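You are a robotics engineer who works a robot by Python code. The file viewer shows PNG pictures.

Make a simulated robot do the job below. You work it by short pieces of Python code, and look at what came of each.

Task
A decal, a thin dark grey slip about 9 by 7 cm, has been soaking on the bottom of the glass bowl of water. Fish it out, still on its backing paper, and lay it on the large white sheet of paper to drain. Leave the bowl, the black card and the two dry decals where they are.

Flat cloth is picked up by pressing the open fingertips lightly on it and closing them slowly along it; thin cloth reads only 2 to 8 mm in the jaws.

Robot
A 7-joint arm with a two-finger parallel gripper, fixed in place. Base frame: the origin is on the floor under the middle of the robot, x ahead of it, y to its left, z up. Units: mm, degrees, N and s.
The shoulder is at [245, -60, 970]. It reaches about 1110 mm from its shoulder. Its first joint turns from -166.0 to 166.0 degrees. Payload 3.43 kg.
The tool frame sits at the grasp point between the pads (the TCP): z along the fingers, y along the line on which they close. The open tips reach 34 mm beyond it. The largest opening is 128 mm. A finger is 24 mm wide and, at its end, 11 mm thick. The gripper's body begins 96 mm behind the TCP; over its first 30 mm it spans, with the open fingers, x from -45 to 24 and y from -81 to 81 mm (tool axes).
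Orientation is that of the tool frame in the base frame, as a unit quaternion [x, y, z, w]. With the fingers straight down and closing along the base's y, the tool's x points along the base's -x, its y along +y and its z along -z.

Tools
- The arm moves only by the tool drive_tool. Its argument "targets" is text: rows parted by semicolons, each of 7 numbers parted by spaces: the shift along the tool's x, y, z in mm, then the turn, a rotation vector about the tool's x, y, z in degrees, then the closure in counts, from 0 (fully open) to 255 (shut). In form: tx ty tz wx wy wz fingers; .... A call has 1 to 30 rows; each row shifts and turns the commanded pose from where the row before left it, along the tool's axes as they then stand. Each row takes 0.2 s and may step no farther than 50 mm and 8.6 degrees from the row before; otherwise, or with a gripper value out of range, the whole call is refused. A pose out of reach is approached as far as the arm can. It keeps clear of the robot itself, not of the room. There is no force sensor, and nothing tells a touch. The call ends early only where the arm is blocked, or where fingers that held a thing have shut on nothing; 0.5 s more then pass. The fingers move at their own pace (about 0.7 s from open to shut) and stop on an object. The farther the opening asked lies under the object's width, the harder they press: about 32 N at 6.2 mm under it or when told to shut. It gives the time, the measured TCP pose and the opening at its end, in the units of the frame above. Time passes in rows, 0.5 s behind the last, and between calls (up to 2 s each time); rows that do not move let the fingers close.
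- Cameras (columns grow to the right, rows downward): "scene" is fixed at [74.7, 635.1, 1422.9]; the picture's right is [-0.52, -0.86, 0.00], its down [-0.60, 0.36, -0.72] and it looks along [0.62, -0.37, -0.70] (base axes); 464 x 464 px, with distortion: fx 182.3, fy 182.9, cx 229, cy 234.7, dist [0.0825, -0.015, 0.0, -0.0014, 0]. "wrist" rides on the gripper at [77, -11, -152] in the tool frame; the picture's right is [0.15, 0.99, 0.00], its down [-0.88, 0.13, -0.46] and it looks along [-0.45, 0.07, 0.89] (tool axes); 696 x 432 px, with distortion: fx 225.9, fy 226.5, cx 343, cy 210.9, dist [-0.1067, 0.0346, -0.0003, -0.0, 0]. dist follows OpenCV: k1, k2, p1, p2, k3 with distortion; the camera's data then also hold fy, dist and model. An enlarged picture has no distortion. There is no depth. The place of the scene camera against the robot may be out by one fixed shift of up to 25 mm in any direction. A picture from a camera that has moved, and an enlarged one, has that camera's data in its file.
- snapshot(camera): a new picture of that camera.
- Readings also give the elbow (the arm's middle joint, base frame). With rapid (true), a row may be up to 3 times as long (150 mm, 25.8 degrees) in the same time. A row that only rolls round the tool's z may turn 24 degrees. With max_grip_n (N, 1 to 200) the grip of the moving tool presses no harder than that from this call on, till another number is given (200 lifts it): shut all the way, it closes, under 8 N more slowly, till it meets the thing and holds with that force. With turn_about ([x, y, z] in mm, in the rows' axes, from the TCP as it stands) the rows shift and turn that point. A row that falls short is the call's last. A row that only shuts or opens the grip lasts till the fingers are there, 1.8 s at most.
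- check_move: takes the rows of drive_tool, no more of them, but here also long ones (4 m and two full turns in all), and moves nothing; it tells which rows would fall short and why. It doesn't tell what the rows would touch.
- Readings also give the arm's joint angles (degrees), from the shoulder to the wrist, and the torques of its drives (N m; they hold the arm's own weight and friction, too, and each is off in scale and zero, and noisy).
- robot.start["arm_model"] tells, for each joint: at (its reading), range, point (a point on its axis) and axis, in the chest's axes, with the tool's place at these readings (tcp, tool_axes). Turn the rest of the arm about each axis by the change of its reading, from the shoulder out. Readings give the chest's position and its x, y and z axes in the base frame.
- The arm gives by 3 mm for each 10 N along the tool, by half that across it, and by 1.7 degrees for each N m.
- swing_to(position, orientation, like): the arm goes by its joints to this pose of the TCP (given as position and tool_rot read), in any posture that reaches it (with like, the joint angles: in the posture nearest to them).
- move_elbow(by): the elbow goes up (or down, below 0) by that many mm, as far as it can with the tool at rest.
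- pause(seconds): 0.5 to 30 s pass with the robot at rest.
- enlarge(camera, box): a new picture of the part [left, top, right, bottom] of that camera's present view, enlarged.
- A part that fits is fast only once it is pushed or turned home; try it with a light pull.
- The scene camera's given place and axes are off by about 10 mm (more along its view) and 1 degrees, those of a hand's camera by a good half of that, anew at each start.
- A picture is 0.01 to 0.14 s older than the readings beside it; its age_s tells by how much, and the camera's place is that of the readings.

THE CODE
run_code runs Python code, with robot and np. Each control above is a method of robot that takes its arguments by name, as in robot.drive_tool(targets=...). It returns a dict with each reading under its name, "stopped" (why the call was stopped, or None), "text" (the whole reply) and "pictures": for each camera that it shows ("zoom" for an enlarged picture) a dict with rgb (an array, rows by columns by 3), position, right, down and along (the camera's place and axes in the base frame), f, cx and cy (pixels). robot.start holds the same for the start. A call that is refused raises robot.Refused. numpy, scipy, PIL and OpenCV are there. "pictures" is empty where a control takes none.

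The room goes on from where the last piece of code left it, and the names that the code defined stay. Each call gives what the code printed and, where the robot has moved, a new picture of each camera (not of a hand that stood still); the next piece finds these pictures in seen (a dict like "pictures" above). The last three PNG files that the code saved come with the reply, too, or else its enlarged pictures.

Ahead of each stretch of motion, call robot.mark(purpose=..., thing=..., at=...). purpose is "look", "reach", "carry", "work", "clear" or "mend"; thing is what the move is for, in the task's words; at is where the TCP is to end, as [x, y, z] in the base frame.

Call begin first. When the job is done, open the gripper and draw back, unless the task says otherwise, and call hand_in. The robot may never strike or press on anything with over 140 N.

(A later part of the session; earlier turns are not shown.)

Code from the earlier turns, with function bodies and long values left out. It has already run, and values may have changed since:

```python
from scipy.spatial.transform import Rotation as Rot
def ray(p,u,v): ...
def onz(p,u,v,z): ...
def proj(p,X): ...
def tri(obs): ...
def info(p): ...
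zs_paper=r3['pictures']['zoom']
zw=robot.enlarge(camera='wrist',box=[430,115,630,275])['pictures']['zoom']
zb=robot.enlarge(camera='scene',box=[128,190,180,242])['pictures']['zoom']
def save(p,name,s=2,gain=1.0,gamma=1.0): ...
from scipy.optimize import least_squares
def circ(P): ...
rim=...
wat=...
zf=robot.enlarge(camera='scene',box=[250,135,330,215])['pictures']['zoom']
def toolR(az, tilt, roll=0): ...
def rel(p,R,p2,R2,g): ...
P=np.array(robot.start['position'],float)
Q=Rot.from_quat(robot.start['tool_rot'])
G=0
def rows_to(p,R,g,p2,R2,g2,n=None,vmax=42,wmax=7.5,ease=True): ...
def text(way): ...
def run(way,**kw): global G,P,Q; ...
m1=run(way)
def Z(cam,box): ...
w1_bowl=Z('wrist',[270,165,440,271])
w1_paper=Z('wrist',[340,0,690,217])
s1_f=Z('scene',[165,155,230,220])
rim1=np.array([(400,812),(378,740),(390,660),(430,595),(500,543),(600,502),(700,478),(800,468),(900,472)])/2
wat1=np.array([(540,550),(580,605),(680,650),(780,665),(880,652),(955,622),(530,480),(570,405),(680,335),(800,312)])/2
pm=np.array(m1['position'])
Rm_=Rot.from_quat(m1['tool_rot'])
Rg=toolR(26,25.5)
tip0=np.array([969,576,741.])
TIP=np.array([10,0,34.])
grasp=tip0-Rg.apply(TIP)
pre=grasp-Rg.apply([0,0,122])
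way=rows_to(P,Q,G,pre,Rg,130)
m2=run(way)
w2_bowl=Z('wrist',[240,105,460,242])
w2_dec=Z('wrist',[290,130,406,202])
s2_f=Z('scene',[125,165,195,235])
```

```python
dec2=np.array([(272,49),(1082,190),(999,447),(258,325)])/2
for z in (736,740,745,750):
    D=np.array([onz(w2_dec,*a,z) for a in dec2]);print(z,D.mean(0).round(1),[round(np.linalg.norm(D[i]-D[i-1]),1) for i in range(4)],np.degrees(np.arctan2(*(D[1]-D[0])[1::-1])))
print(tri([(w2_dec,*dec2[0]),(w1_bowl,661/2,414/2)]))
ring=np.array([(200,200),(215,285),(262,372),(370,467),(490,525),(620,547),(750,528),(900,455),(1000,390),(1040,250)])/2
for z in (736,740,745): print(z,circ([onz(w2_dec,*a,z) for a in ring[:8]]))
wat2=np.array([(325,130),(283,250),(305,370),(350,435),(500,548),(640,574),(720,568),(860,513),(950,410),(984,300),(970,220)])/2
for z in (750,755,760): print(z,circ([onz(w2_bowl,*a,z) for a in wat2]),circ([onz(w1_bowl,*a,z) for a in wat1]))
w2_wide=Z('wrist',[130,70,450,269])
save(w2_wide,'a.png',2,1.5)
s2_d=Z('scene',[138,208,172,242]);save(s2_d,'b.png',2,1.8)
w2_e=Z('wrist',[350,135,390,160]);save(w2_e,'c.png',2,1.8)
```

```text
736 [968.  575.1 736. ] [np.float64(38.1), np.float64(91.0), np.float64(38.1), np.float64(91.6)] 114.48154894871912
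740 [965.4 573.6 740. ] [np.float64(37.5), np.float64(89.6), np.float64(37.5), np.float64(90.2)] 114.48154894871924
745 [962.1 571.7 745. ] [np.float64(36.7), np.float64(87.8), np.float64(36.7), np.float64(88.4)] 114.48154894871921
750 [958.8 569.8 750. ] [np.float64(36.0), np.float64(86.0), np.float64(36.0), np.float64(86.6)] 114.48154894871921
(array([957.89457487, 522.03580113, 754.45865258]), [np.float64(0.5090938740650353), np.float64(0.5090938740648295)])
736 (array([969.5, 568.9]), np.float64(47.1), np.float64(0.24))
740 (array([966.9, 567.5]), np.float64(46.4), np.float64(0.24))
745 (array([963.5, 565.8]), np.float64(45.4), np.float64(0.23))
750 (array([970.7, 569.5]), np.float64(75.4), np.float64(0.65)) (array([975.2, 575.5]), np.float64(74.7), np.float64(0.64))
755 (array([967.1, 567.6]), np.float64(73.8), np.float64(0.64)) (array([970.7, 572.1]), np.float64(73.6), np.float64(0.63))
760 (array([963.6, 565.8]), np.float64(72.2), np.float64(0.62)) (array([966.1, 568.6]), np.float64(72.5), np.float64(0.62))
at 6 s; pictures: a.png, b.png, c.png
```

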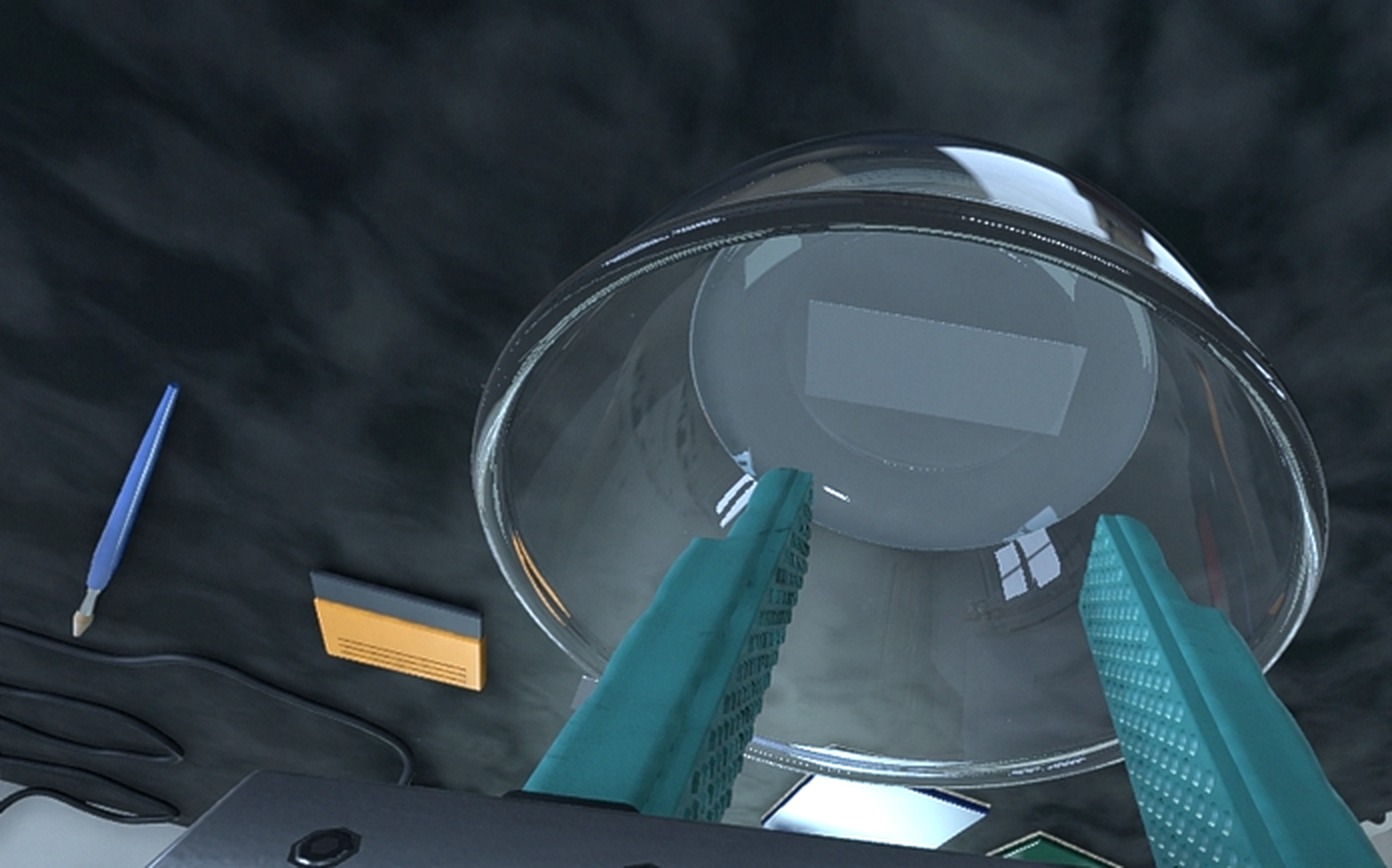

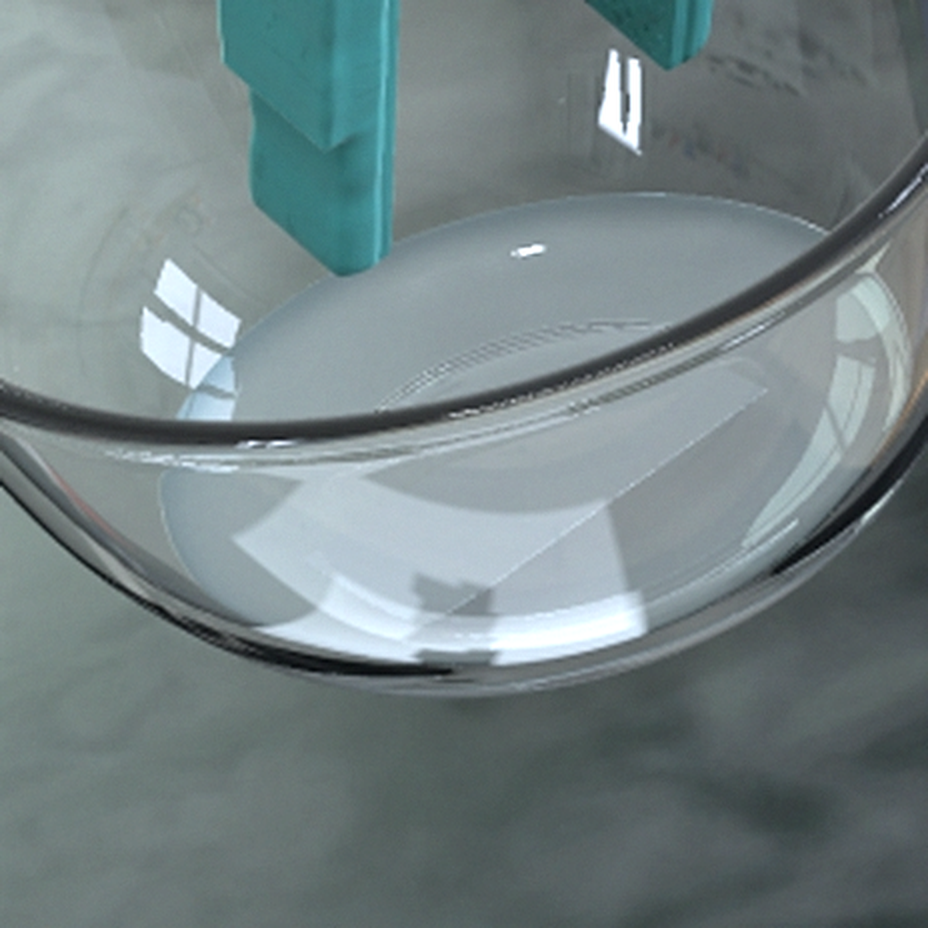

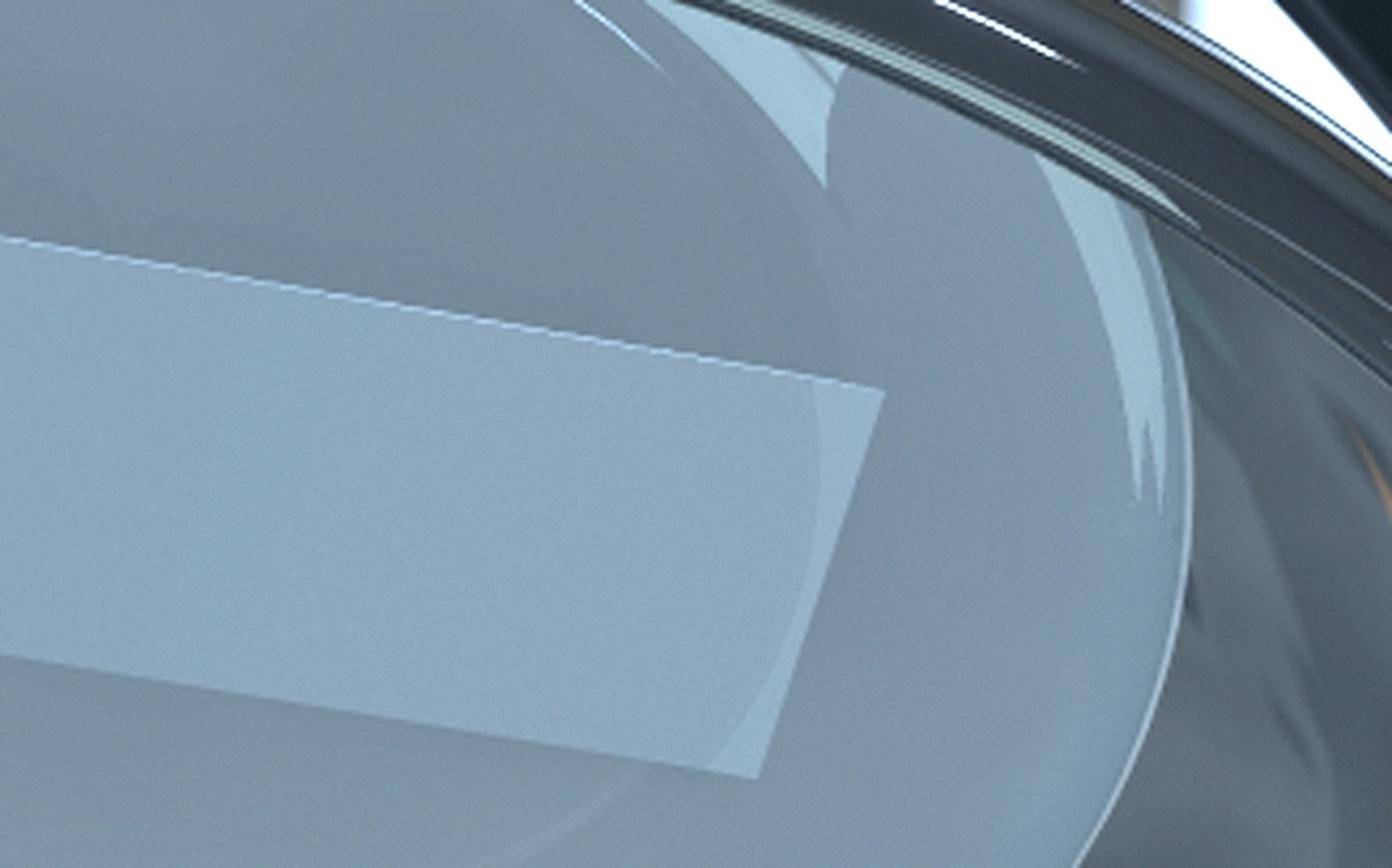

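```python
poses={0:(np.array(robot.start['position']),Rot.from_quat(robot.start['tool_rot'])),1:(np.array(m1['position']),Rot.from_quat(m1['tool_rot'])),2:(np.array(m2['position']),Rot.from_quat(m2['tool_rot']))}
def camM(p):
    M=np.array([p['right'],p['down'],p['along']]).T;U,_,V=np.linalg.svd(M);return U@V
def fix(p,d):
    M=camM(p);q=dict(p);q['position']=np.array(p['position'])+M@d[:3];M2=M@Rot.from_rotvec(d[3:6],degrees=True).as_matrix()
    q['right'],q['down'],q['along']=M2.T;return q
isw=lambda p: abs(p['position'][0]-74.7)>1
h=lambda *a:(a[0]/2-.25,a[1]/2-.25)
OBS={
'nr':[(zs_paper,(405,241)),(zw,(202,74))],
'nl':[(zs_paper,(121,389)),(zw,(566,128)),(w1_paper,h(1260,83))],
'fl':[(zs_paper,(57.5,223)),(zw,(412,348)),(w1_paper,h(620,617))],
'fr':[(zs_paper,(309,116)),(w1_paper,h(71,214))],
'cnl':[(zs_paper,(212,247.5)),(zw,(349,220)),(w1_paper,h(701,167))],
'cnr':[(zs_paper,(270.5,231)),(zw,(288,198))],
'dec0':[(s2_d,h(767,390)),(w1_bowl,h(661,414)),(w2_dec,h(272,49))],
'speck':[(s1_f,h(577,755)),(w1_bowl,h(427,414)),(w2_wide,h(482,385))],
'brush_end':[(s1_f,h(288,635)),(w2_wide,h(174,384))],
'brush_tip':[(s1_f,h(211,399)),(w2_wide,h(76,636))],
'sq':[(zb,h(700,26)),(w2_wide,h(328,655))],
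'sq2':[(zb,h(525,95)),(w2_wide,h(481,690))],
}
w2p=m2['pictures']['wrist']
w2_scr=Z('wrist',[170,200,530,340]);save(w2_scr,'a.png',2,1.5)
for k,o in OBS.items(): print(k,tri([(p,*uv) for p,uv in o]))
# subpixel edges of the decal
from scipy.ndimage import map_coordinates,gaussian_filter
def edge(img,a,b,w=5,n=60,lo=.08,hi=.92):
    g=gaussian_filter(img.astype(float).mean(2),.8);a=np.array(a);b=np.array(b);d=(b-a)/np.linalg.norm(b-a);nn=np.array([-d[1],d[0]]);pts=[]
    ss=np.arange(-w,w,.1)
    for t in np.linspace(lo,hi,n):
        c=a+(b-a)*t;xy=c+ss[:,None]*nn;v=map_coordinates(g,[xy[:,1],xy[:,0]],order=3);pts.append(c+ss[np.argmax(np.gradient(v))]*nn)
    pts=np.array(pts);m=pts.mean(0);V=np.linalg.svd(pts-m)[2];res=(pts-m)@V[1]
    return np.r_[V[1],-V[1]@m],res
L=[edge(w2_dec['rgb'],dec2[i],dec2[(i+1)%4]) for i in range(4)]
print([np.round(l[1].reshape(6,-1).mean(1),2) for l in L])
C2=np.array([np.cross(L[i-1][0],L[i][0]) for i in range(4)]);C2=C2[:,:2]/C2[:,2:];print(C2)
```

```text
Traceback (most recent call last):
  File "code12", line 24, in <module>
    w2p=m2['pictures']['wrist']
        ~~~~~~~~~~~~~~^^^^^^^^^
KeyError: 'wrist'
at 6 s; pictures: none, as the robot has not moved
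```

```python
w2_scr=Z('wrist',[170,200,530,340]);save(w2_scr,'a.png',2,1.5)
for k,o in OBS.items(): print(k,tri([(p,*uv) for p,uv in o]))
from scipy.ndimage import map_coordinates,gaussian_filter
def edge(img,a,b,w=5,n=60,lo=.08,hi=.92):
    g=gaussian_filter(img.astype(float).mean(2),.8);a=np.array(a);b=np.array(b);d=(b-a)/np.linalg.norm(b-a);nn=np.array([-d[1],d[0]]);pts=[]
    ss=np.arange(-w,w,.1)
    for t in np.linspace(lo,hi,n):
        c=a+(b-a)*t;xy=c+ss[:,None]*nn;v=map_coordinates(g,[xy[:,1],xy[:,0]],order=3);pts.append(c+ss[np.argmax(np.gradient(v))]*nn)
    pts=np.array(pts);m=pts.mean(0);V=np.linalg.svd(pts-m)[2];res=(pts-m)@V[1]
    return np.r_[V[1],-V[1]@m],res
L=[edge(w2_dec['rgb'],dec2[i],dec2[(i+1)%4]) for i in range(4)]
print([np.round(l[1].reshape(6,-1).mean(1),2) for l in L])
C2=np.array([np.cross(L[i-1][0],L[i][0]) for i in range(4)]);C2=C2[:,:2]/C2[:,2:];print(C2)
```

```text
nr (array([481.18667836, 361.76094497, 727.0111485 ]), [np.float64(11.489843808266217), np.float64(11.489843808266215)])
nl (array([481.67877735, 671.97344805, 721.43659889]), [np.float64(10.212674057544636), np.float64(8.70347653015403), np.float64(1.6533122910931197)])
fl (array([697.47668185, 671.32659208, 725.53537307]), [np.float64(10.419779002105027), np.float64(7.478159771327646), np.float64(3.393481633561148)])
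fr (array([701.45857482, 360.74002156, 712.74686865]), [np.float64(7.5424876605865405), np.float64(7.542487660586668)])
cnl (array([581.75394746, 540.5676736 , 723.79650775]), [np.float64(11.009844414968706), np.float64(8.129472417090508), np.float64(3.3361442152387877)])
cnr (array([566.89613293, 476.90549087, 726.27653374]), [np.float64(10.275473790597133), np.float64(10.275473790597147)])
dec0 (array([966.70284371, 525.4812877 , 737.13938045]), [np.float64(7.5757704315941075), np.float64(6.240026917225435), np.float64(1.8498434368038947)])
speck (array([794.56404807, 410.40539317, 937.07871118]), [np.float64(76.6098178829814), np.float64(20.884843309962807), np.float64(78.52972890208476)])
brush_end (array([1243.32717495,  310.07545052,  656.47477235]), [np.float64(1.1672916792216783), np.float64(1.1672916792216674)])
brush_tip (array([1339.91422284,  306.28741036,  746.66408123]), [np.float64(6.550758818840774), np.float64(6.55075881884073)])
sq (array([1130.33212175,  438.50125769,  822.94036976]), [np.float64(1.1733870756646623), np.float64(1.1733870756645326)])
sq2 (array([1223.55320946,  489.0388038 ,  765.27170982]), [np.float64(3.9019163038709763), np.float64(3.9019163038709976)])
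[array([-0.06,  0.04, -0.  ,  0.01,  0.05, -0.04]), array([-0.03,  0.06, -0.03,  0.01,  0.  , -0.01]), array([-0.03,  0.05, -0.01,  0.02, -0.01, -0.01]), array([ 0.05, -0.07,  0.02,  0.06, -0.13,  0.08])]
[[134.76359534  23.55624421]
 [541.66986006  93.48562185]
 [498.92475159 223.06766011]
 [128.2894169  162.19079645]]
at 6 s; pictures: a.png
```

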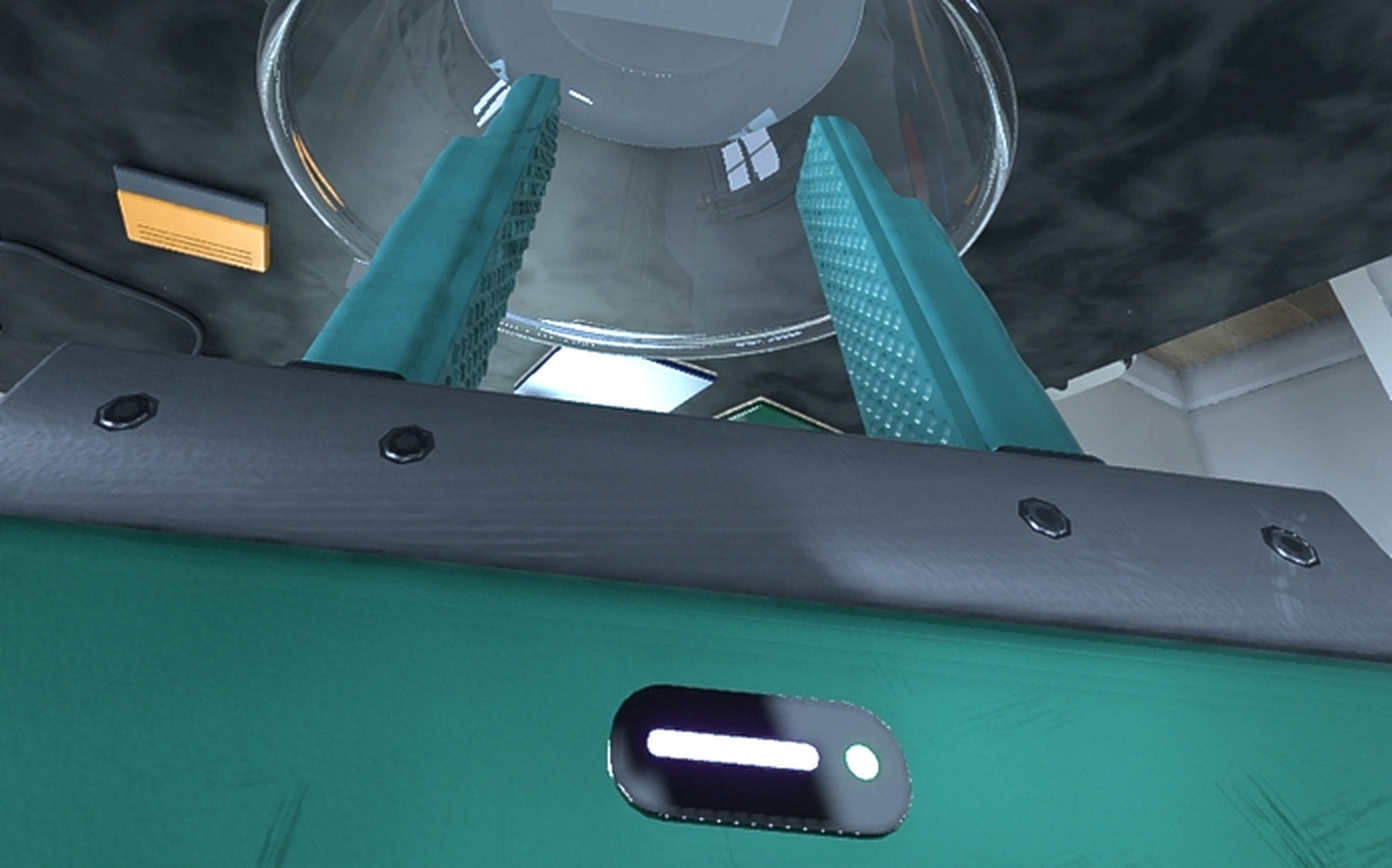

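```python
OBS.pop('speck',None)
OBS['dec0'][2]=(w2_dec,tuple(C2[0]))
# tool-fixed features: (picture, pose index, feature, side, uv)
TO=[(w2_scr,2,'so',-1,h(126,411)),(w2_scr,2,'si',-1,h(406,444)),(w2_scr,2,'si',1,h(1045,518)),(w2_scr,2,'so',1,h(1291,547)),
(zf,0,'so',1,h(430,411)),(zf,0,'si',1,h(492,391)),(zf,0,'si',-1,h(636,347)),(zf,0,'so',-1,h(693,329)),
(s1_f,1,'so',1,h(394,464)),(s1_f,1,'si',1,h(460,428)),(s1_f,1,'si',-1,h(607,347)),(s1_f,1,'so',-1,h(664,316)),
(s2_f,2,'so',1,h(337,497)),(s2_f,2,'si',1,h(398,461)),(s2_f,2,'si',-1,h(535,381)),
(w2_dec,2,'tip',-1,h(284,556)),(w2_dec,2,'tip',1,h(1123,677)),
]
keys=list(OBS)
zoff={'nr':0,'nl':0,'fl':0,'fr':0,'cnl':1,'cnr':1,'brush_end':3,'brush_tip':3,'sq':5,'sq2':5}
zsig={'nr':.2,'nl':.2,'fl':.2,'fr':.2,'cnl':1,'cnr':1,'brush_end':2,'brush_tip':2,'sq':2,'sq2':2}
def resid(x,show=False):
    dw,ds=x[:6],x[6:12];zt=x[12];sx,sz,yi,yo,tx=x[13:18];X=x[18:].reshape(-1,3);r=[]
    for k,Xk in zip(keys,X):
        for p,uv in OBS[k]:
            e=(proj(fix(p,dw if isw(p) else ds),Xk)[0]-uv)/p['f'];r+=list(e/(0.002 if isw(p) else 0.001))
            if show: print(k,isw(p),(e*1000).round(1))
        if k in zoff: r.append((Xk[2]-zt-zoff[k])/zsig[k])
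    for p,i,f,sd,uv in TO:
        T={'so':[sx,sd*yo,sz],'si':[sx,sd*yi,sz],'tip':[tx,sd*31.55,34]}[f]
        e=(proj(fix(p,dw if isw(p) else ds),poses[i][0]+poses[i][1].apply(T))[0]-uv)/p['f'];r+=list(e/(0.003 if isw(p) else 0.001))
        if show: print(f,sd,isw(p),(e*1000).round(1))
    r+=list(dw/[4,4,5,.6,.6,.6])+list(ds/[18,18,20,1,1,1])+[(sx-24)/1.5,(tx-10)/1.5]
    return np.array(r)
X0=[onz(OBS[k][-1][0],*OBS[k][-1][1],740) for k in keys]
x0=np.r_[np.zeros(12),738,24,-105,35,65,10,np.ravel(X0)]
S=least_squares(resid,x0);x=S.x;sd=np.sqrt(np.diag(np.linalg.inv(S.jac.T@S.jac)))
np.set_printoptions(suppress=True,linewidth=150)
resid(x,True)
print(x[:18].round(2),sd[:18].round(2),S.cost)
for i,k in enumerate(keys): print(k,x[18+3*i:21+3*i].round(1),sd[18+3*i:21+3*i].round(1))
dw,ds=x[:6],x[6:12]
```

```text
nr False [0.5 0.9]
nr True [-0.3  1.9]
nl False [-0.6  0.8]
nl True [-0.1  2.9]
nl True [-0.9 -1.9]
fl False [-0.9 -0.1]
fl True [-1.7  1.7]
fl True [ 0.7 -2.2]
fr False [-0.5 -1.1]
fr True [ 0.5 -0.8]
cnl False [-0.6  0.2]
cnl True [0.6 3.4]
cnl True [-0.4 -2. ]
cnr False [ 0.5 -0.2]
cnr True [1.2 0.7]
dec0 False [ 0.6 -0.3]
dec0 True [ 0.9 -2.4]
dec0 True [0.  1.5]
brush_end False [-0.1  0. ]
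brush_end True [-0.1 -0. ]
brush_tip False [ 0.4 -0.2]
brush_tip True [0.4 0.1]
sq False [-0.3 -0.6]
sq True [ 0.2 -1. ]
sq2 False [-0.3  0.2]
sq2 True [-0.5 -0.2]
so -1 True [-0.5  5.1]
si -1 True [0.5 2.3]
si 1 True [-0.  -2.6]
so 1 True [ 0.4 -5.1]
so 1 False [-0.6 -0.5]
si 1 False [-0.5 -0.2]
si -1 False [-0.3 -0.7]
so -1 False [-0.5 -0.6]
so 1 False [0.9 1.3]
si 1 False [0.6 1.1]
si -1 False [0.9 0.5]
so -1 False [0.8 0.2]
so 1 False [ 0.1 -0.2]
si 1 False [-0.1 -0.2]
si -1 False [ 0.2 -1. ]
tip -1 True [1.2 1.6]
tip 1 True [-2.6 -1.2]
[  -2.08    3.34   -3.81    0.51   -0.36    0.1    -5.12  -10.32   34.56    0.3    -0.41    0.17  737.42   21.95 -102.05   29.48   53.76   11.15] [0.28 1.16 1.78 0.12 0.08 0.07 1.33 2.31 0.99 0.12 0.1  0.06 2.3  0.92 1.94 0.23 0.36 1.07] 23.756242579460253
nr [490.6 359.7 737.4] [1.2 0.9 2.3]
nl [489.4 658.  737.5] [1.1 1.1 2.3]
fl [699.7 659.1 737.4] [1.3 1.3 2.3]
fr [701.8 361.1 737.4] [1.4 0.9 2.3]
cnl [586.5 532.2 737.9] [1.2 1.  2.4]
cnr [573.9 471.6 737.8] [1.4 1.  2.4]
dec0 [962.8 519.  749.3] [2.  1.  2.7]
brush_end [1136.2  343.8  740.4] [3.9 1.5 3. ]
brush_tip [1366.3  296.2  740.6] [6.3 2.1 3. ]
sq [1294.   409.4  742.6] [5.6 1.4 3. ]
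sq2 [1277.9  481.7  742.7] [5.2 1.3 2.9]
at 6 s; pictures: none, as the robot has not moved
```

```python
F=lambda p: fix(p,dw if isw(p) else ds)
def rect(v,z):
    R=Rot.from_euler('ZYX',v[2:5],degrees=True);l,w=v[5:7]
    return np.array([v[0],v[1],z])+R.apply([[-w/2,-l/2,0],[-w/2,l/2,0],[w/2,l/2,0],[w/2,-l/2,0]])
for z in (745,749):
    s=least_squares(lambda v:(proj(F(w2_dec),rect(v,z))-C2).ravel(),[960,570,25,0,0,87,36]);print(z,s.x.round(2),s.fun.round(2));print(rect(s.x,z).round(1))
def fitc(obs,x0):
    def f(v):
        return np.array([np.linalg.norm(onz(F(p),*a,v[2])[:2]-v[:2])-v[3] for p,A in obs for a in A])
    s=least_squares(f,x0);return s.x.round(1),s.fun.std().round(2)
rim2=np.array([(485,450),(520,355),(620,268),(750,220),(880,207),(1050,232),(1200,310),(1295,420),(1315,520),(1290,625),(1100,752),(950,777),(800,762),(560,640),(500,540)])/2
print('rim',fitc([(zb,rim),(w1_bowl,rim1),(w2_wide,rim2)],[965,565,840,104]))
print('water',fitc([(zb,wat[:6]),(w1_bowl,wat1),(w2_bowl,wat2)],[965,565,760,70]))
ring1=np.array([(660,530),(700,556),(750,570),(800,573),(850,563),(900,543)])/2
rings=np.array([(400,400),(470,358),(540,335),(600,325),(650,325)])/2
print('ring',fitc([(s2_d,rings),(w1_bowl,ring1),(w2_dec,ring[:8])],[965,565,740,46]))
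arc=np.array([(812,385),(820,480),(812,570),(790,650),(755,715),(712,768)])/2
for z in (743,746,749): print(z,circ([onz(F(w2_e),*a,z) for a in arc]),[np.round(onz(F(w2_e),*a,z)[:2],1) for a in arc])
for i,p in ((0,zw),(1,w1_bowl),(2,w2_dec)):
    print(poses[i][1].inv().apply(p['position']-poses[i][0]).round(2),(poses[i][1].inv()*Rot.from_matrix(camM(p))).as_rotvec(degrees=True).round(2))
```

```text
745 [963.66 567.92  24.63  -0.68   0.36  89.46  36.92] [-0. -0. -0.  0.  0. -0.  0.  0.]
[[965.5 519.6 744.5]
 [928.2 600.9 745.1]
 [961.8 616.3 745.5]
 [999.1 535.  744.9]]
749 [961.05 566.48  24.63  -0.68   0.36  88.03  36.33] [-0. -0. -0.  0.  0. -0.  0.  0.]
[[962.9 518.9 748.5]
 [926.2 598.9 749.1]
 [959.2 614.1 749.5]
 [995.9 534.  748.9]]
rim (array([965.5, 561.8, 842.2, 103.7]), np.float64(1.35))
water (array([965.3, 562.4, 761. ,  72.2]), np.float64(1.34))
ring (array([963.9, 562.7, 746.2,  46.6]), np.float64(1.37))
743 (array([968. , 568.6]), np.float64(45.6), np.float64(0.13)) [array([932.4, 597.4]), array([938.5, 603.2]), array([945.1, 608. ]), array([952. , 611.5]), array([958.6, 613.4]), array([964.8, 614.1])]
746 (array([966. , 567.6]), np.float64(45.1), np.float64(0.13)) [array([930.8, 596. ]), array([936.8, 601.7]), array([943.4, 606.5]), array([950.2, 610. ]), array([956.7, 611.8]), array([962.8, 612.4])]
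749 (array([964. , 566.5]), np.float64(44.6), np.float64(0.12)) [array([929.3, 594.6]), array([935.2, 600.3]), array([941.7, 604.9]), array([948.4, 608.4]), array([954.8, 610.2]), array([960.9, 610.8])]
[  78.07  -12.66 -150.6 ] [-22.24 -19.24  79.9 ]
[  75.51  -11.97 -152.19] [-22.31 -19.34  79.94]
[  77.65  -11.48 -151.38] [-22.42 -19.48  80.01]
at 6 s; pictures: none, as the robot has not moved
```

```python
Rg=toolR(24.6,24.5)
TIP=np.array([10.5,0,34.])
dc=np.array([961.5,566.7])
at=lambda z,xy=None: np.r_[dc if xy is None else xy,z]-Rg.apply(TIP)
way=rows_to(P,Q,G,at(758),Rg,136,n=8)
print(robot.check_move(targets=text(way+[(at(742),Rg,136)]))['text'])
robot.mark(purpose='reach',thing='decal in the glass bowl',at=[float(x) for x in at(758).round()])
m3=run(way)
poses[3]=(np.array(m3['position']),Rot.from_quat(m3['tool_rot']))
w3_dec=Z('wrist',[270,130,420,224]);s3=Z('scene',[125,180,190,245]);s3_d=Z('scene',[138,208,172,242])
save(w3_dec,'a.png',2,1.5);save(s3,'b.png',2,1.4);save(s3_d,'c.png',2,1.6)
```

```text
every row is in reach
clock: 8.2
position: [955.3, 563.2, 793.0]
tool_rot: [-0.21, 0.954, 0.046, 0.207]
gripper_width: 59.9
joint angles: [-45.7, 67.8, -2.0, 38.1, 11.0, 50.0, 10.6]
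joint torques: [-0.35, -42.31, -0.96, -11.34, 0.23, -0.71, 0.26]
elbow: [553.3, 250.9, 1104.9]
joints allow a turn about the tool's z of: [190.0, -230.0]
chest position: [258.3, -0.6, 966.4]
chest axes: [[0.9999, -0.0002, -0.0138], [0.0002, 1.0, 0.0], [0.0138, 0.0, 0.9999]]
cmd [957.4 564.8 793.3] err [-2.1 -1.6 -0.3] rot err [-0.14  0.   -0.2 ]
at 8 s; pictures: scene, wrist, a.png, b.png, c.png
```

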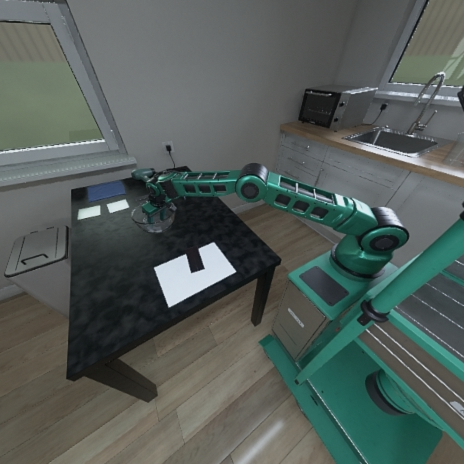

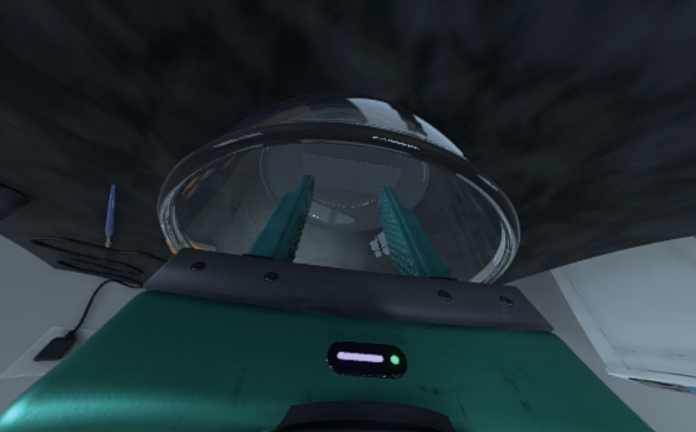

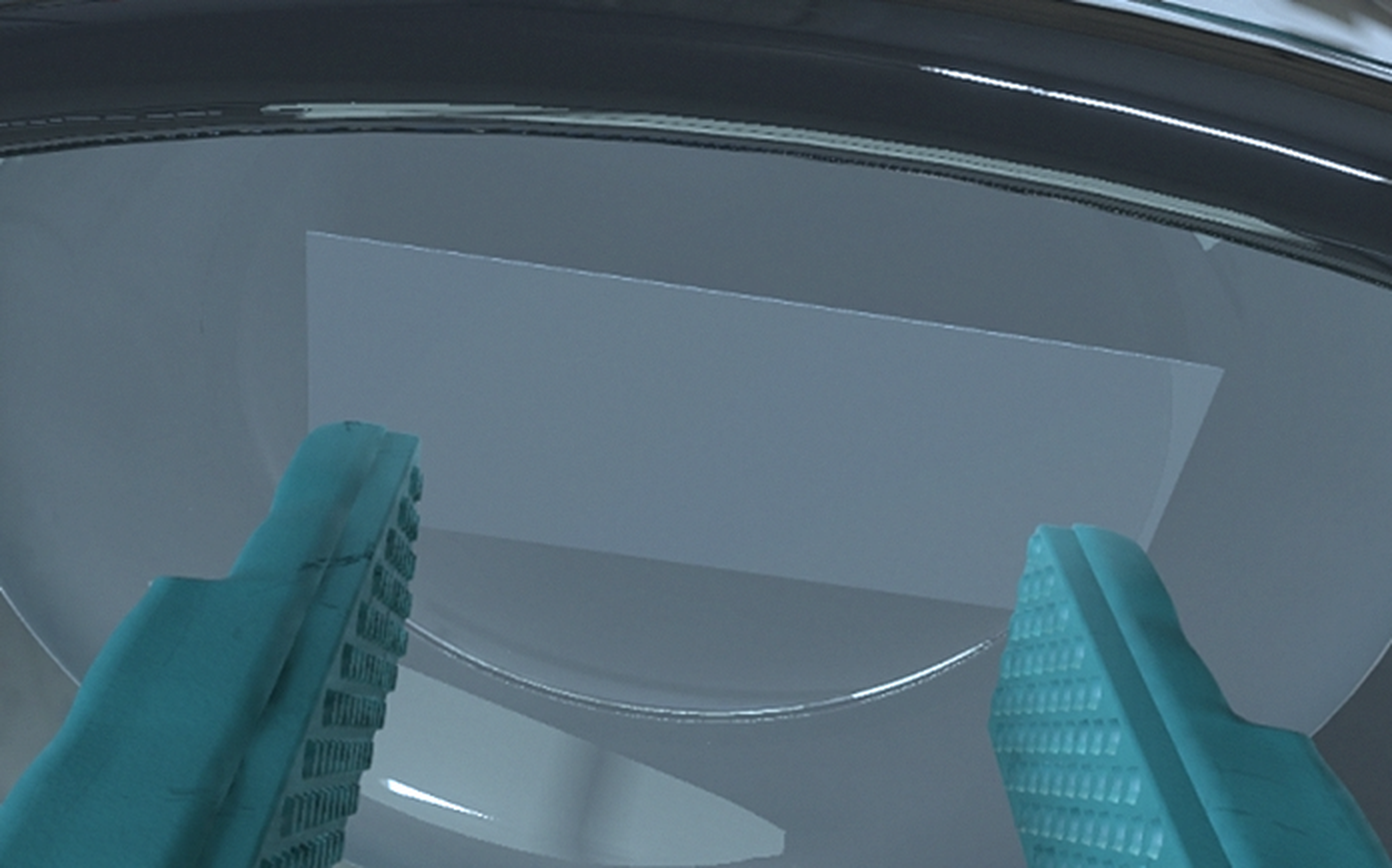

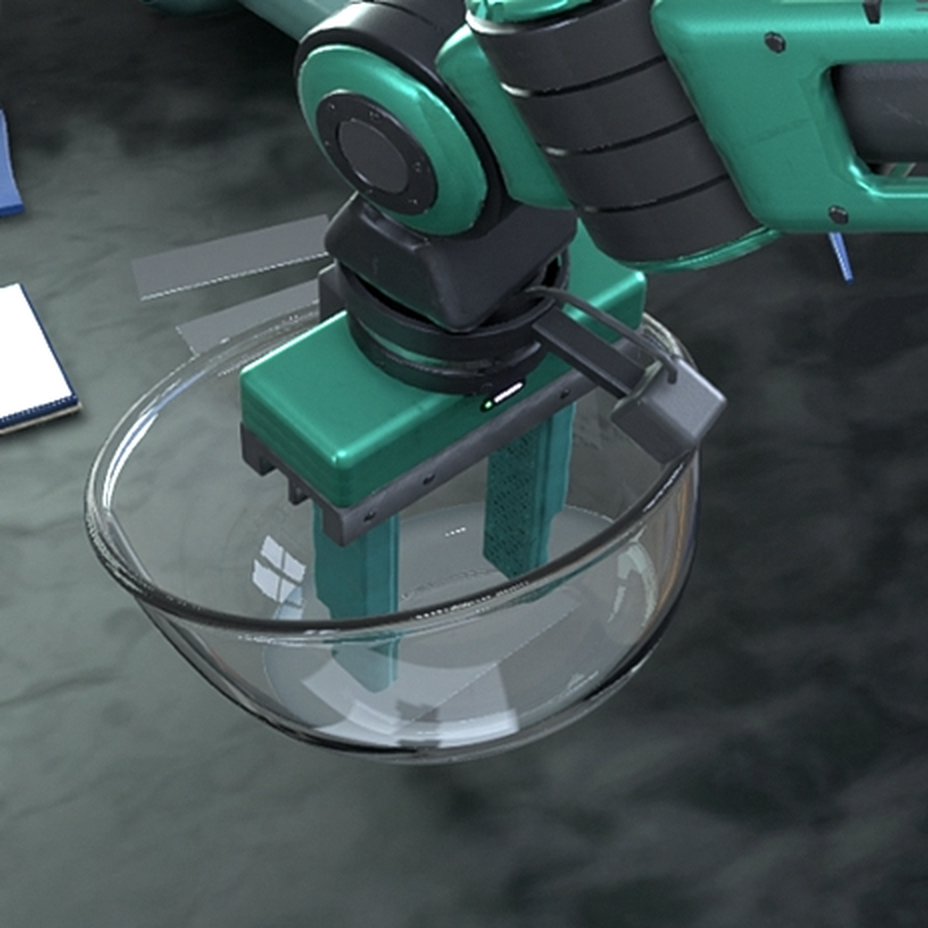

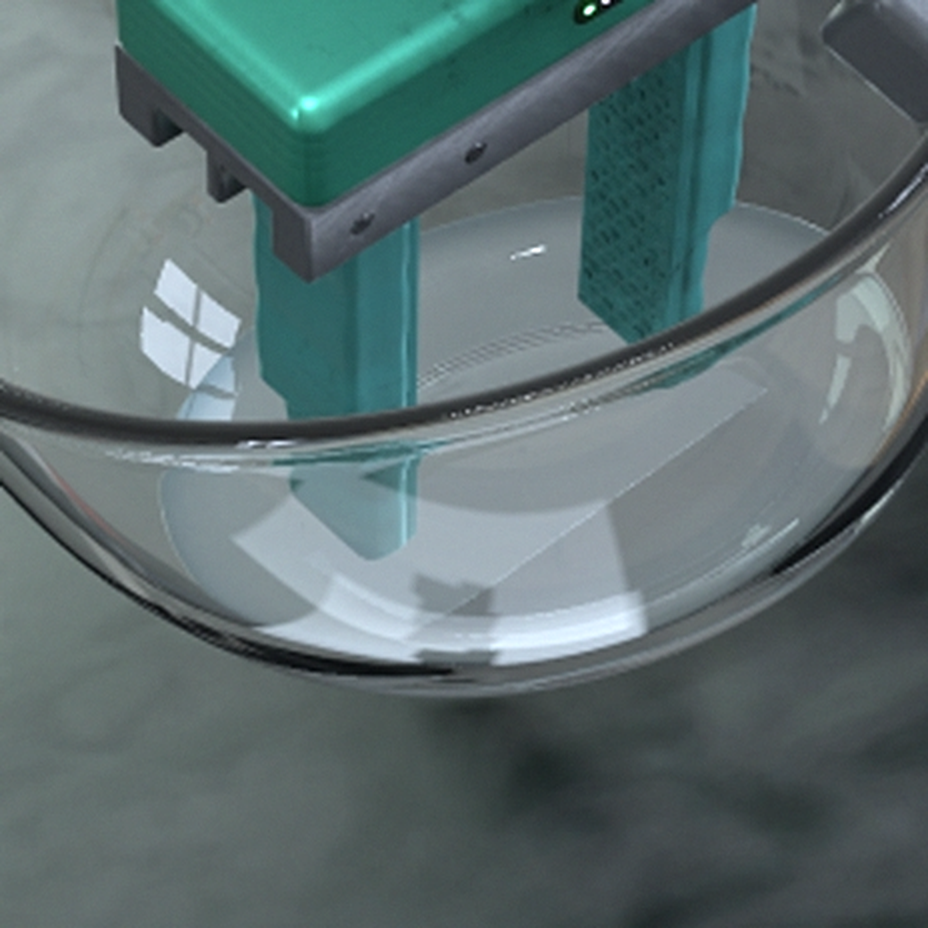

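```python
a=tri([(F(w3_dec),*h(306,231)),(F(w2_dec),*C2[0])]);b=tri([(F(w3_dec),*h(1225,369)),(F(w2_dec),*C2[1])]);print(a,b)
for z in (742,745,748,751):
    A=onz(F(w3_dec),*h(306,231),z);B=onz(F(w3_dec),*h(1225,369),z)
    A2=onz(F(w2_dec),*C2[0],z);B2=onz(F(w2_dec),*C2[1],z)
    print(z,A.round(1),B.round(1),np.linalg.norm(A-B).round(2),A2.round(1),B2.round(1),np.linalg.norm(A2-B2).round(2))
for z in (752,755,758,761):
    A=onz(F(w3_dec),*h(420,435),z);B=onz(F(w3_dec),*h(1036,525),z);print(z,A.round(1),B.round(1),((A+B)/2).round(1),np.linalg.norm(A-B).round(2))
print(poses[3][0]+poses[3][1].apply(TIP))
e=Z('wrist',[290,140,330,165]);save(e,'a.png',2,1.8)
e=Z('scene',[80,170,130,220]);save(e,'b.png',2,1.3)
```

```text
(array([965.51403882, 519.23543305, 744.4143899 ]), [np.float64(0.34189748812705495), np.float64(0.3418974881272472)]) (array([927.9545415 , 600.81463278, 745.2137936 ]), [np.float64(0.1927120716407591), np.float64(0.19271207164077458)])
742 [967.3 519.3 742. ] [929.5 603.  742. ] 91.85 [967.2 520.  742. ] [929.8 602.4 742. ] 90.48
745 [965.  518.8 745. ] [927.9 601.  745. ] 90.15 [965.2 519.5 745. ] [928.3 600.9 745. ] 89.41
748 [962.6 518.3 748. ] [926.2 598.9 748. ] 88.45 [963.2 519.  748. ] [926.7 599.4 748. ] 88.34
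751 [960.2 517.9 751. ] [924.5 596.9 751. ] 86.75 [961.2 518.5 751. ] [925.2 598.  751. ] 87.27
752 [975.7 537.4 752. ] [949.9 595.  752. ] [962.8 566.2 752. ] 63.14
755 [973.  536.6 755. ] [947.7 593.  755. ] [960.4 564.8 755. ] 61.9
758 [970.3 535.7 758. ] [945.5 591.  758. ] [957.9 563.4 758. ] 60.65
761 [967.6 534.8 761. ] [943.3 589.  761. ] [955.5 561.9 761. ] 59.41
[959.4095182  565.13447834 757.70666276]
at 8 s; pictures: a.png, b.png
```

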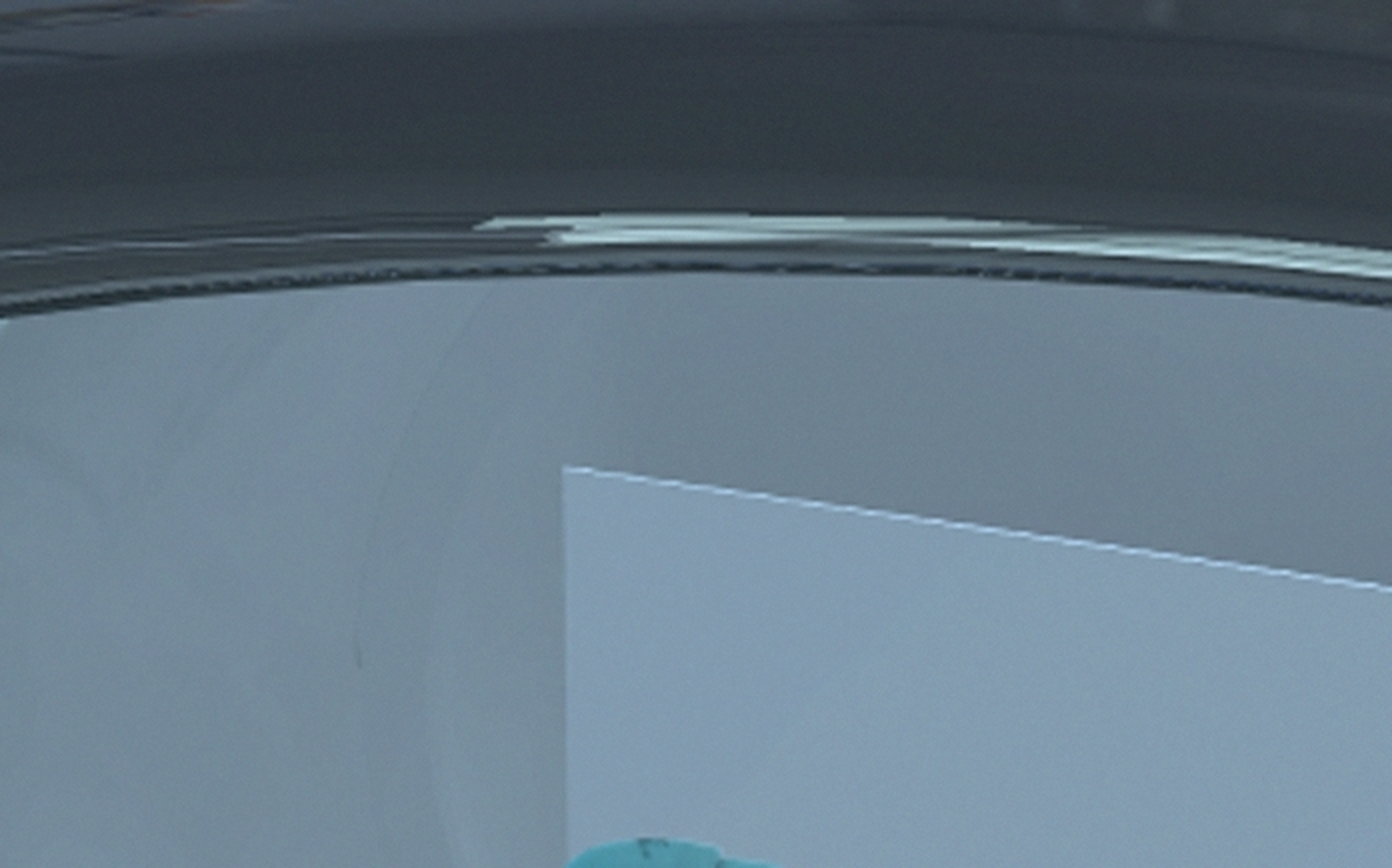

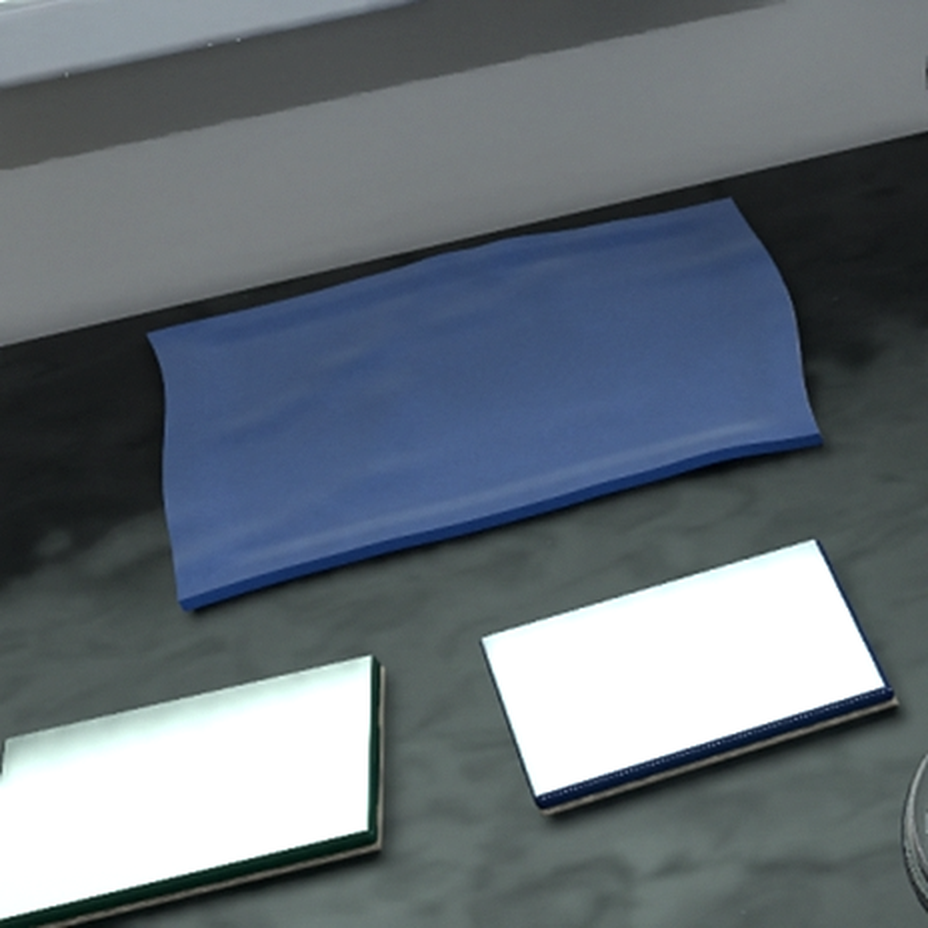

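```python
dc=np.array([964.8,568.8])
way=rows_to(P,Q,G,at(744.5),Rg,136,n=6)
robot.mark(purpose='reach',thing='decal in the glass bowl',at=[float(x) for x in at(744.5).round()])
m4=run(way)
poses[4]=(np.array(m4['position']),Rot.from_quat(m4['tool_rot']))
w4_dec=Z('wrist',[270,130,420,224]);s4_d=Z('scene',[138,208,172,242])
save(w4_dec,'a.png',2,1.5);save(s4_d,'c.png',2,1.6)
```

```text
clock: 9.6
position: [958.4, 567.7, 782.4]
tool_rot: [-0.209, 0.955, 0.045, 0.208]
gripper_width: 59.9
joint angles: [-45.7, 69.5, -2.2, 36.1, 10.9, 50.3, 10.7]
joint torques: [-0.13, -38.17, -1.06, -9.52, 0.01, -0.48, 0.23]
elbow: [554.8, 254.0, 1090.7]
joints allow a turn about the tool's z of: [180.0, -220.0]
chest position: [258.2, -0.7, 966.5]
chest axes: [[0.9999, -0.0002, -0.0136], [0.0002, 1.0, 0.0], [0.0136, 0.0, 0.9999]]
cmd [960.7 566.9 779.8] err [-2.3  0.8  2.6] rot err [ 0.02 -0.06 -0.09]
at 10 s; pictures: scene, wrist, a.png, c.png
```

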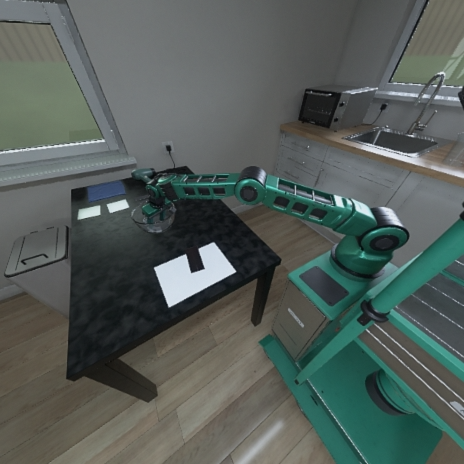

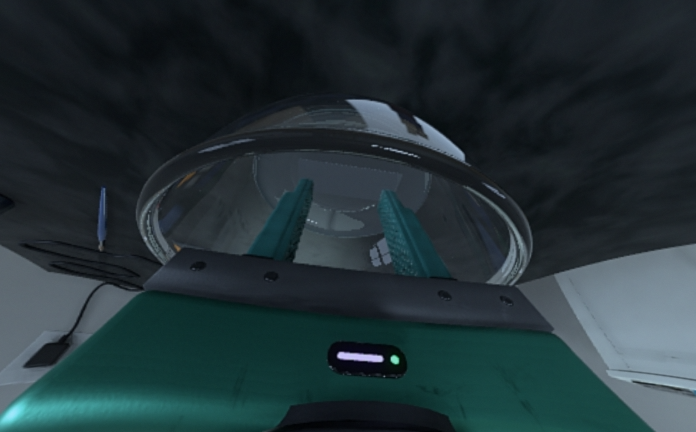

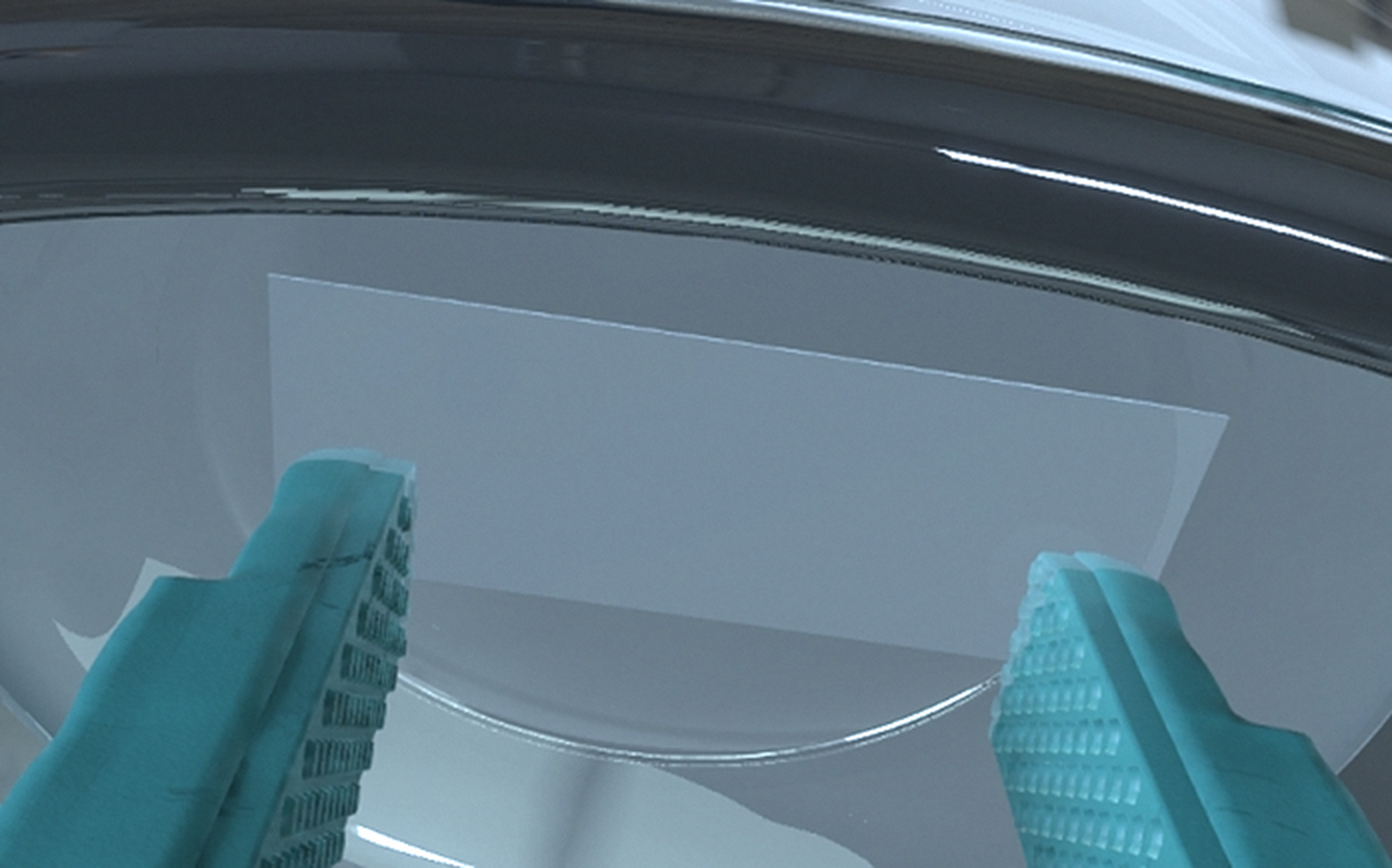

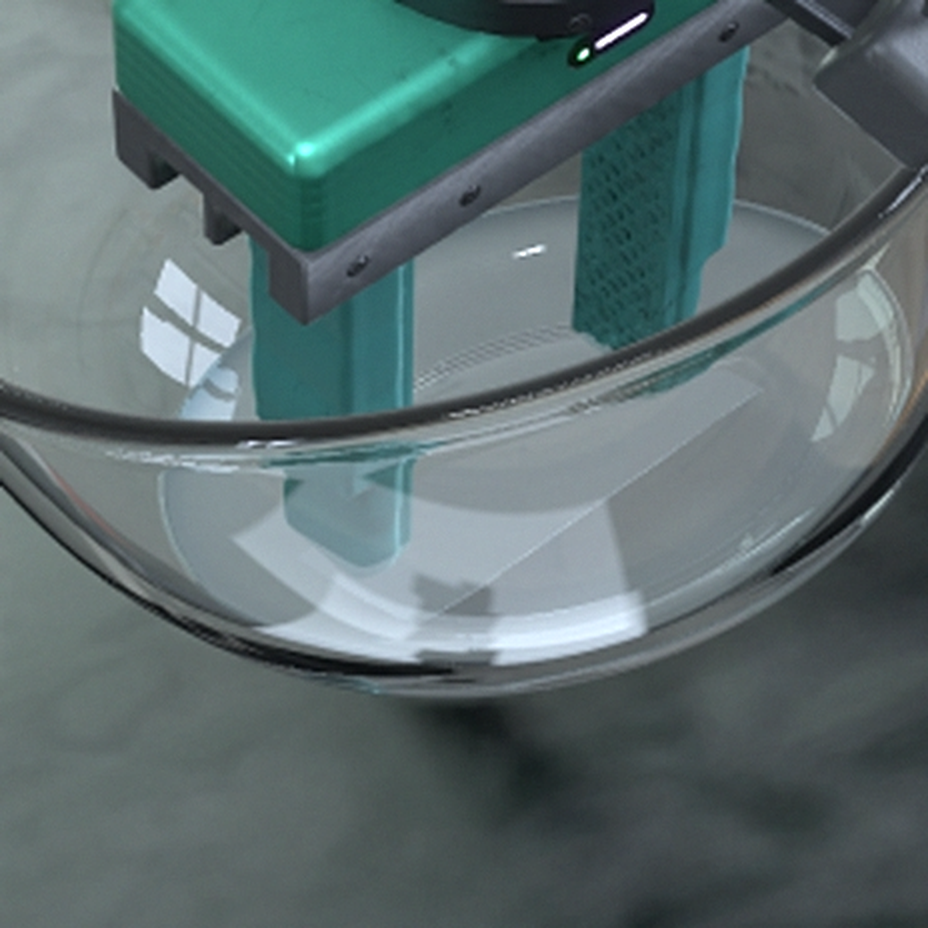

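```python
A=s3_d['rgb'].astype(float).mean(2);B=s4_d['rgb'].astype(float).mean(2)
im=np.dstack([A,B,B]);save(im,'a.png',2,1.8)
def under(p,u,v,zw_,z,n=1.333):
    o,w=ray(p,u,v);S=o+w*(zw_-o[2])/w[2];t=np.r_[w[:2]/n,0];t[2]=-np.sqrt(1-t@t);return S+t*(z-zw_)/t[2]
zW=757.5
for z in (738,741,744,747):
    o=[]
    for p,a,b in ((w2_dec,C2[0],C2[1]),(w3_dec,h(306,231),h(1225,369)),(w4_dec,h(268,273),h(1229,416))):
        A=under(F(p),*a,zW,z);B=under(F(p),*b,zW,z);o+=[A[:2].round(1),B[:2].round(1),np.linalg.norm(A-B).round(2)]
    print(z,*o,'| w1',under(F(w1_bowl),*h(661,414),zW,z)[:2].round(1),'scene',under(F(s2_d),*h(767,390),zW,z)[:2].round(1))
s4=Z('scene',[125,180,190,245]);save(s4,'b.png',2,1.4)
e=Z('wrist',[365,170,425,207]);save(e,'c.png',2,1.7)
```

```text
738 [965.8 519.6] [928.7 601.3] 89.69 [965.3 518.9] [928.  601.1] 90.29 [966.5 520.6] [928.8 603.2] 90.76 | w1 [967.9 521.6] scene [966.3 519.3]
741 [964.4 519.3] [927.6 600.3] 88.96 [963.7 518.6] [926.9 599.8] 89.18 [964.8 520.3] [927.7 601.8] 89.59 | w1 [966.3 520.6] scene [964.1 519.5]
744 [963.  518.9] [926.6 599.3] 88.23 [962.2 518.2] [925.8 598.4] 88.07 [963.2 520. ] [926.6 600.5] 88.41 | w1 [964.6 519.6] scene [961.9 519.8]
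747 [961.7 518.6] [925.5 598.3] 87.5 [960.6 517.9] [924.7 597.1] 86.95 [961.5 519.7] [925.5 599.1] 87.24 | w1 [963.  518.6] scene [959.6 520.1]
at 10 s; pictures: a.png, b.png, c.png
```

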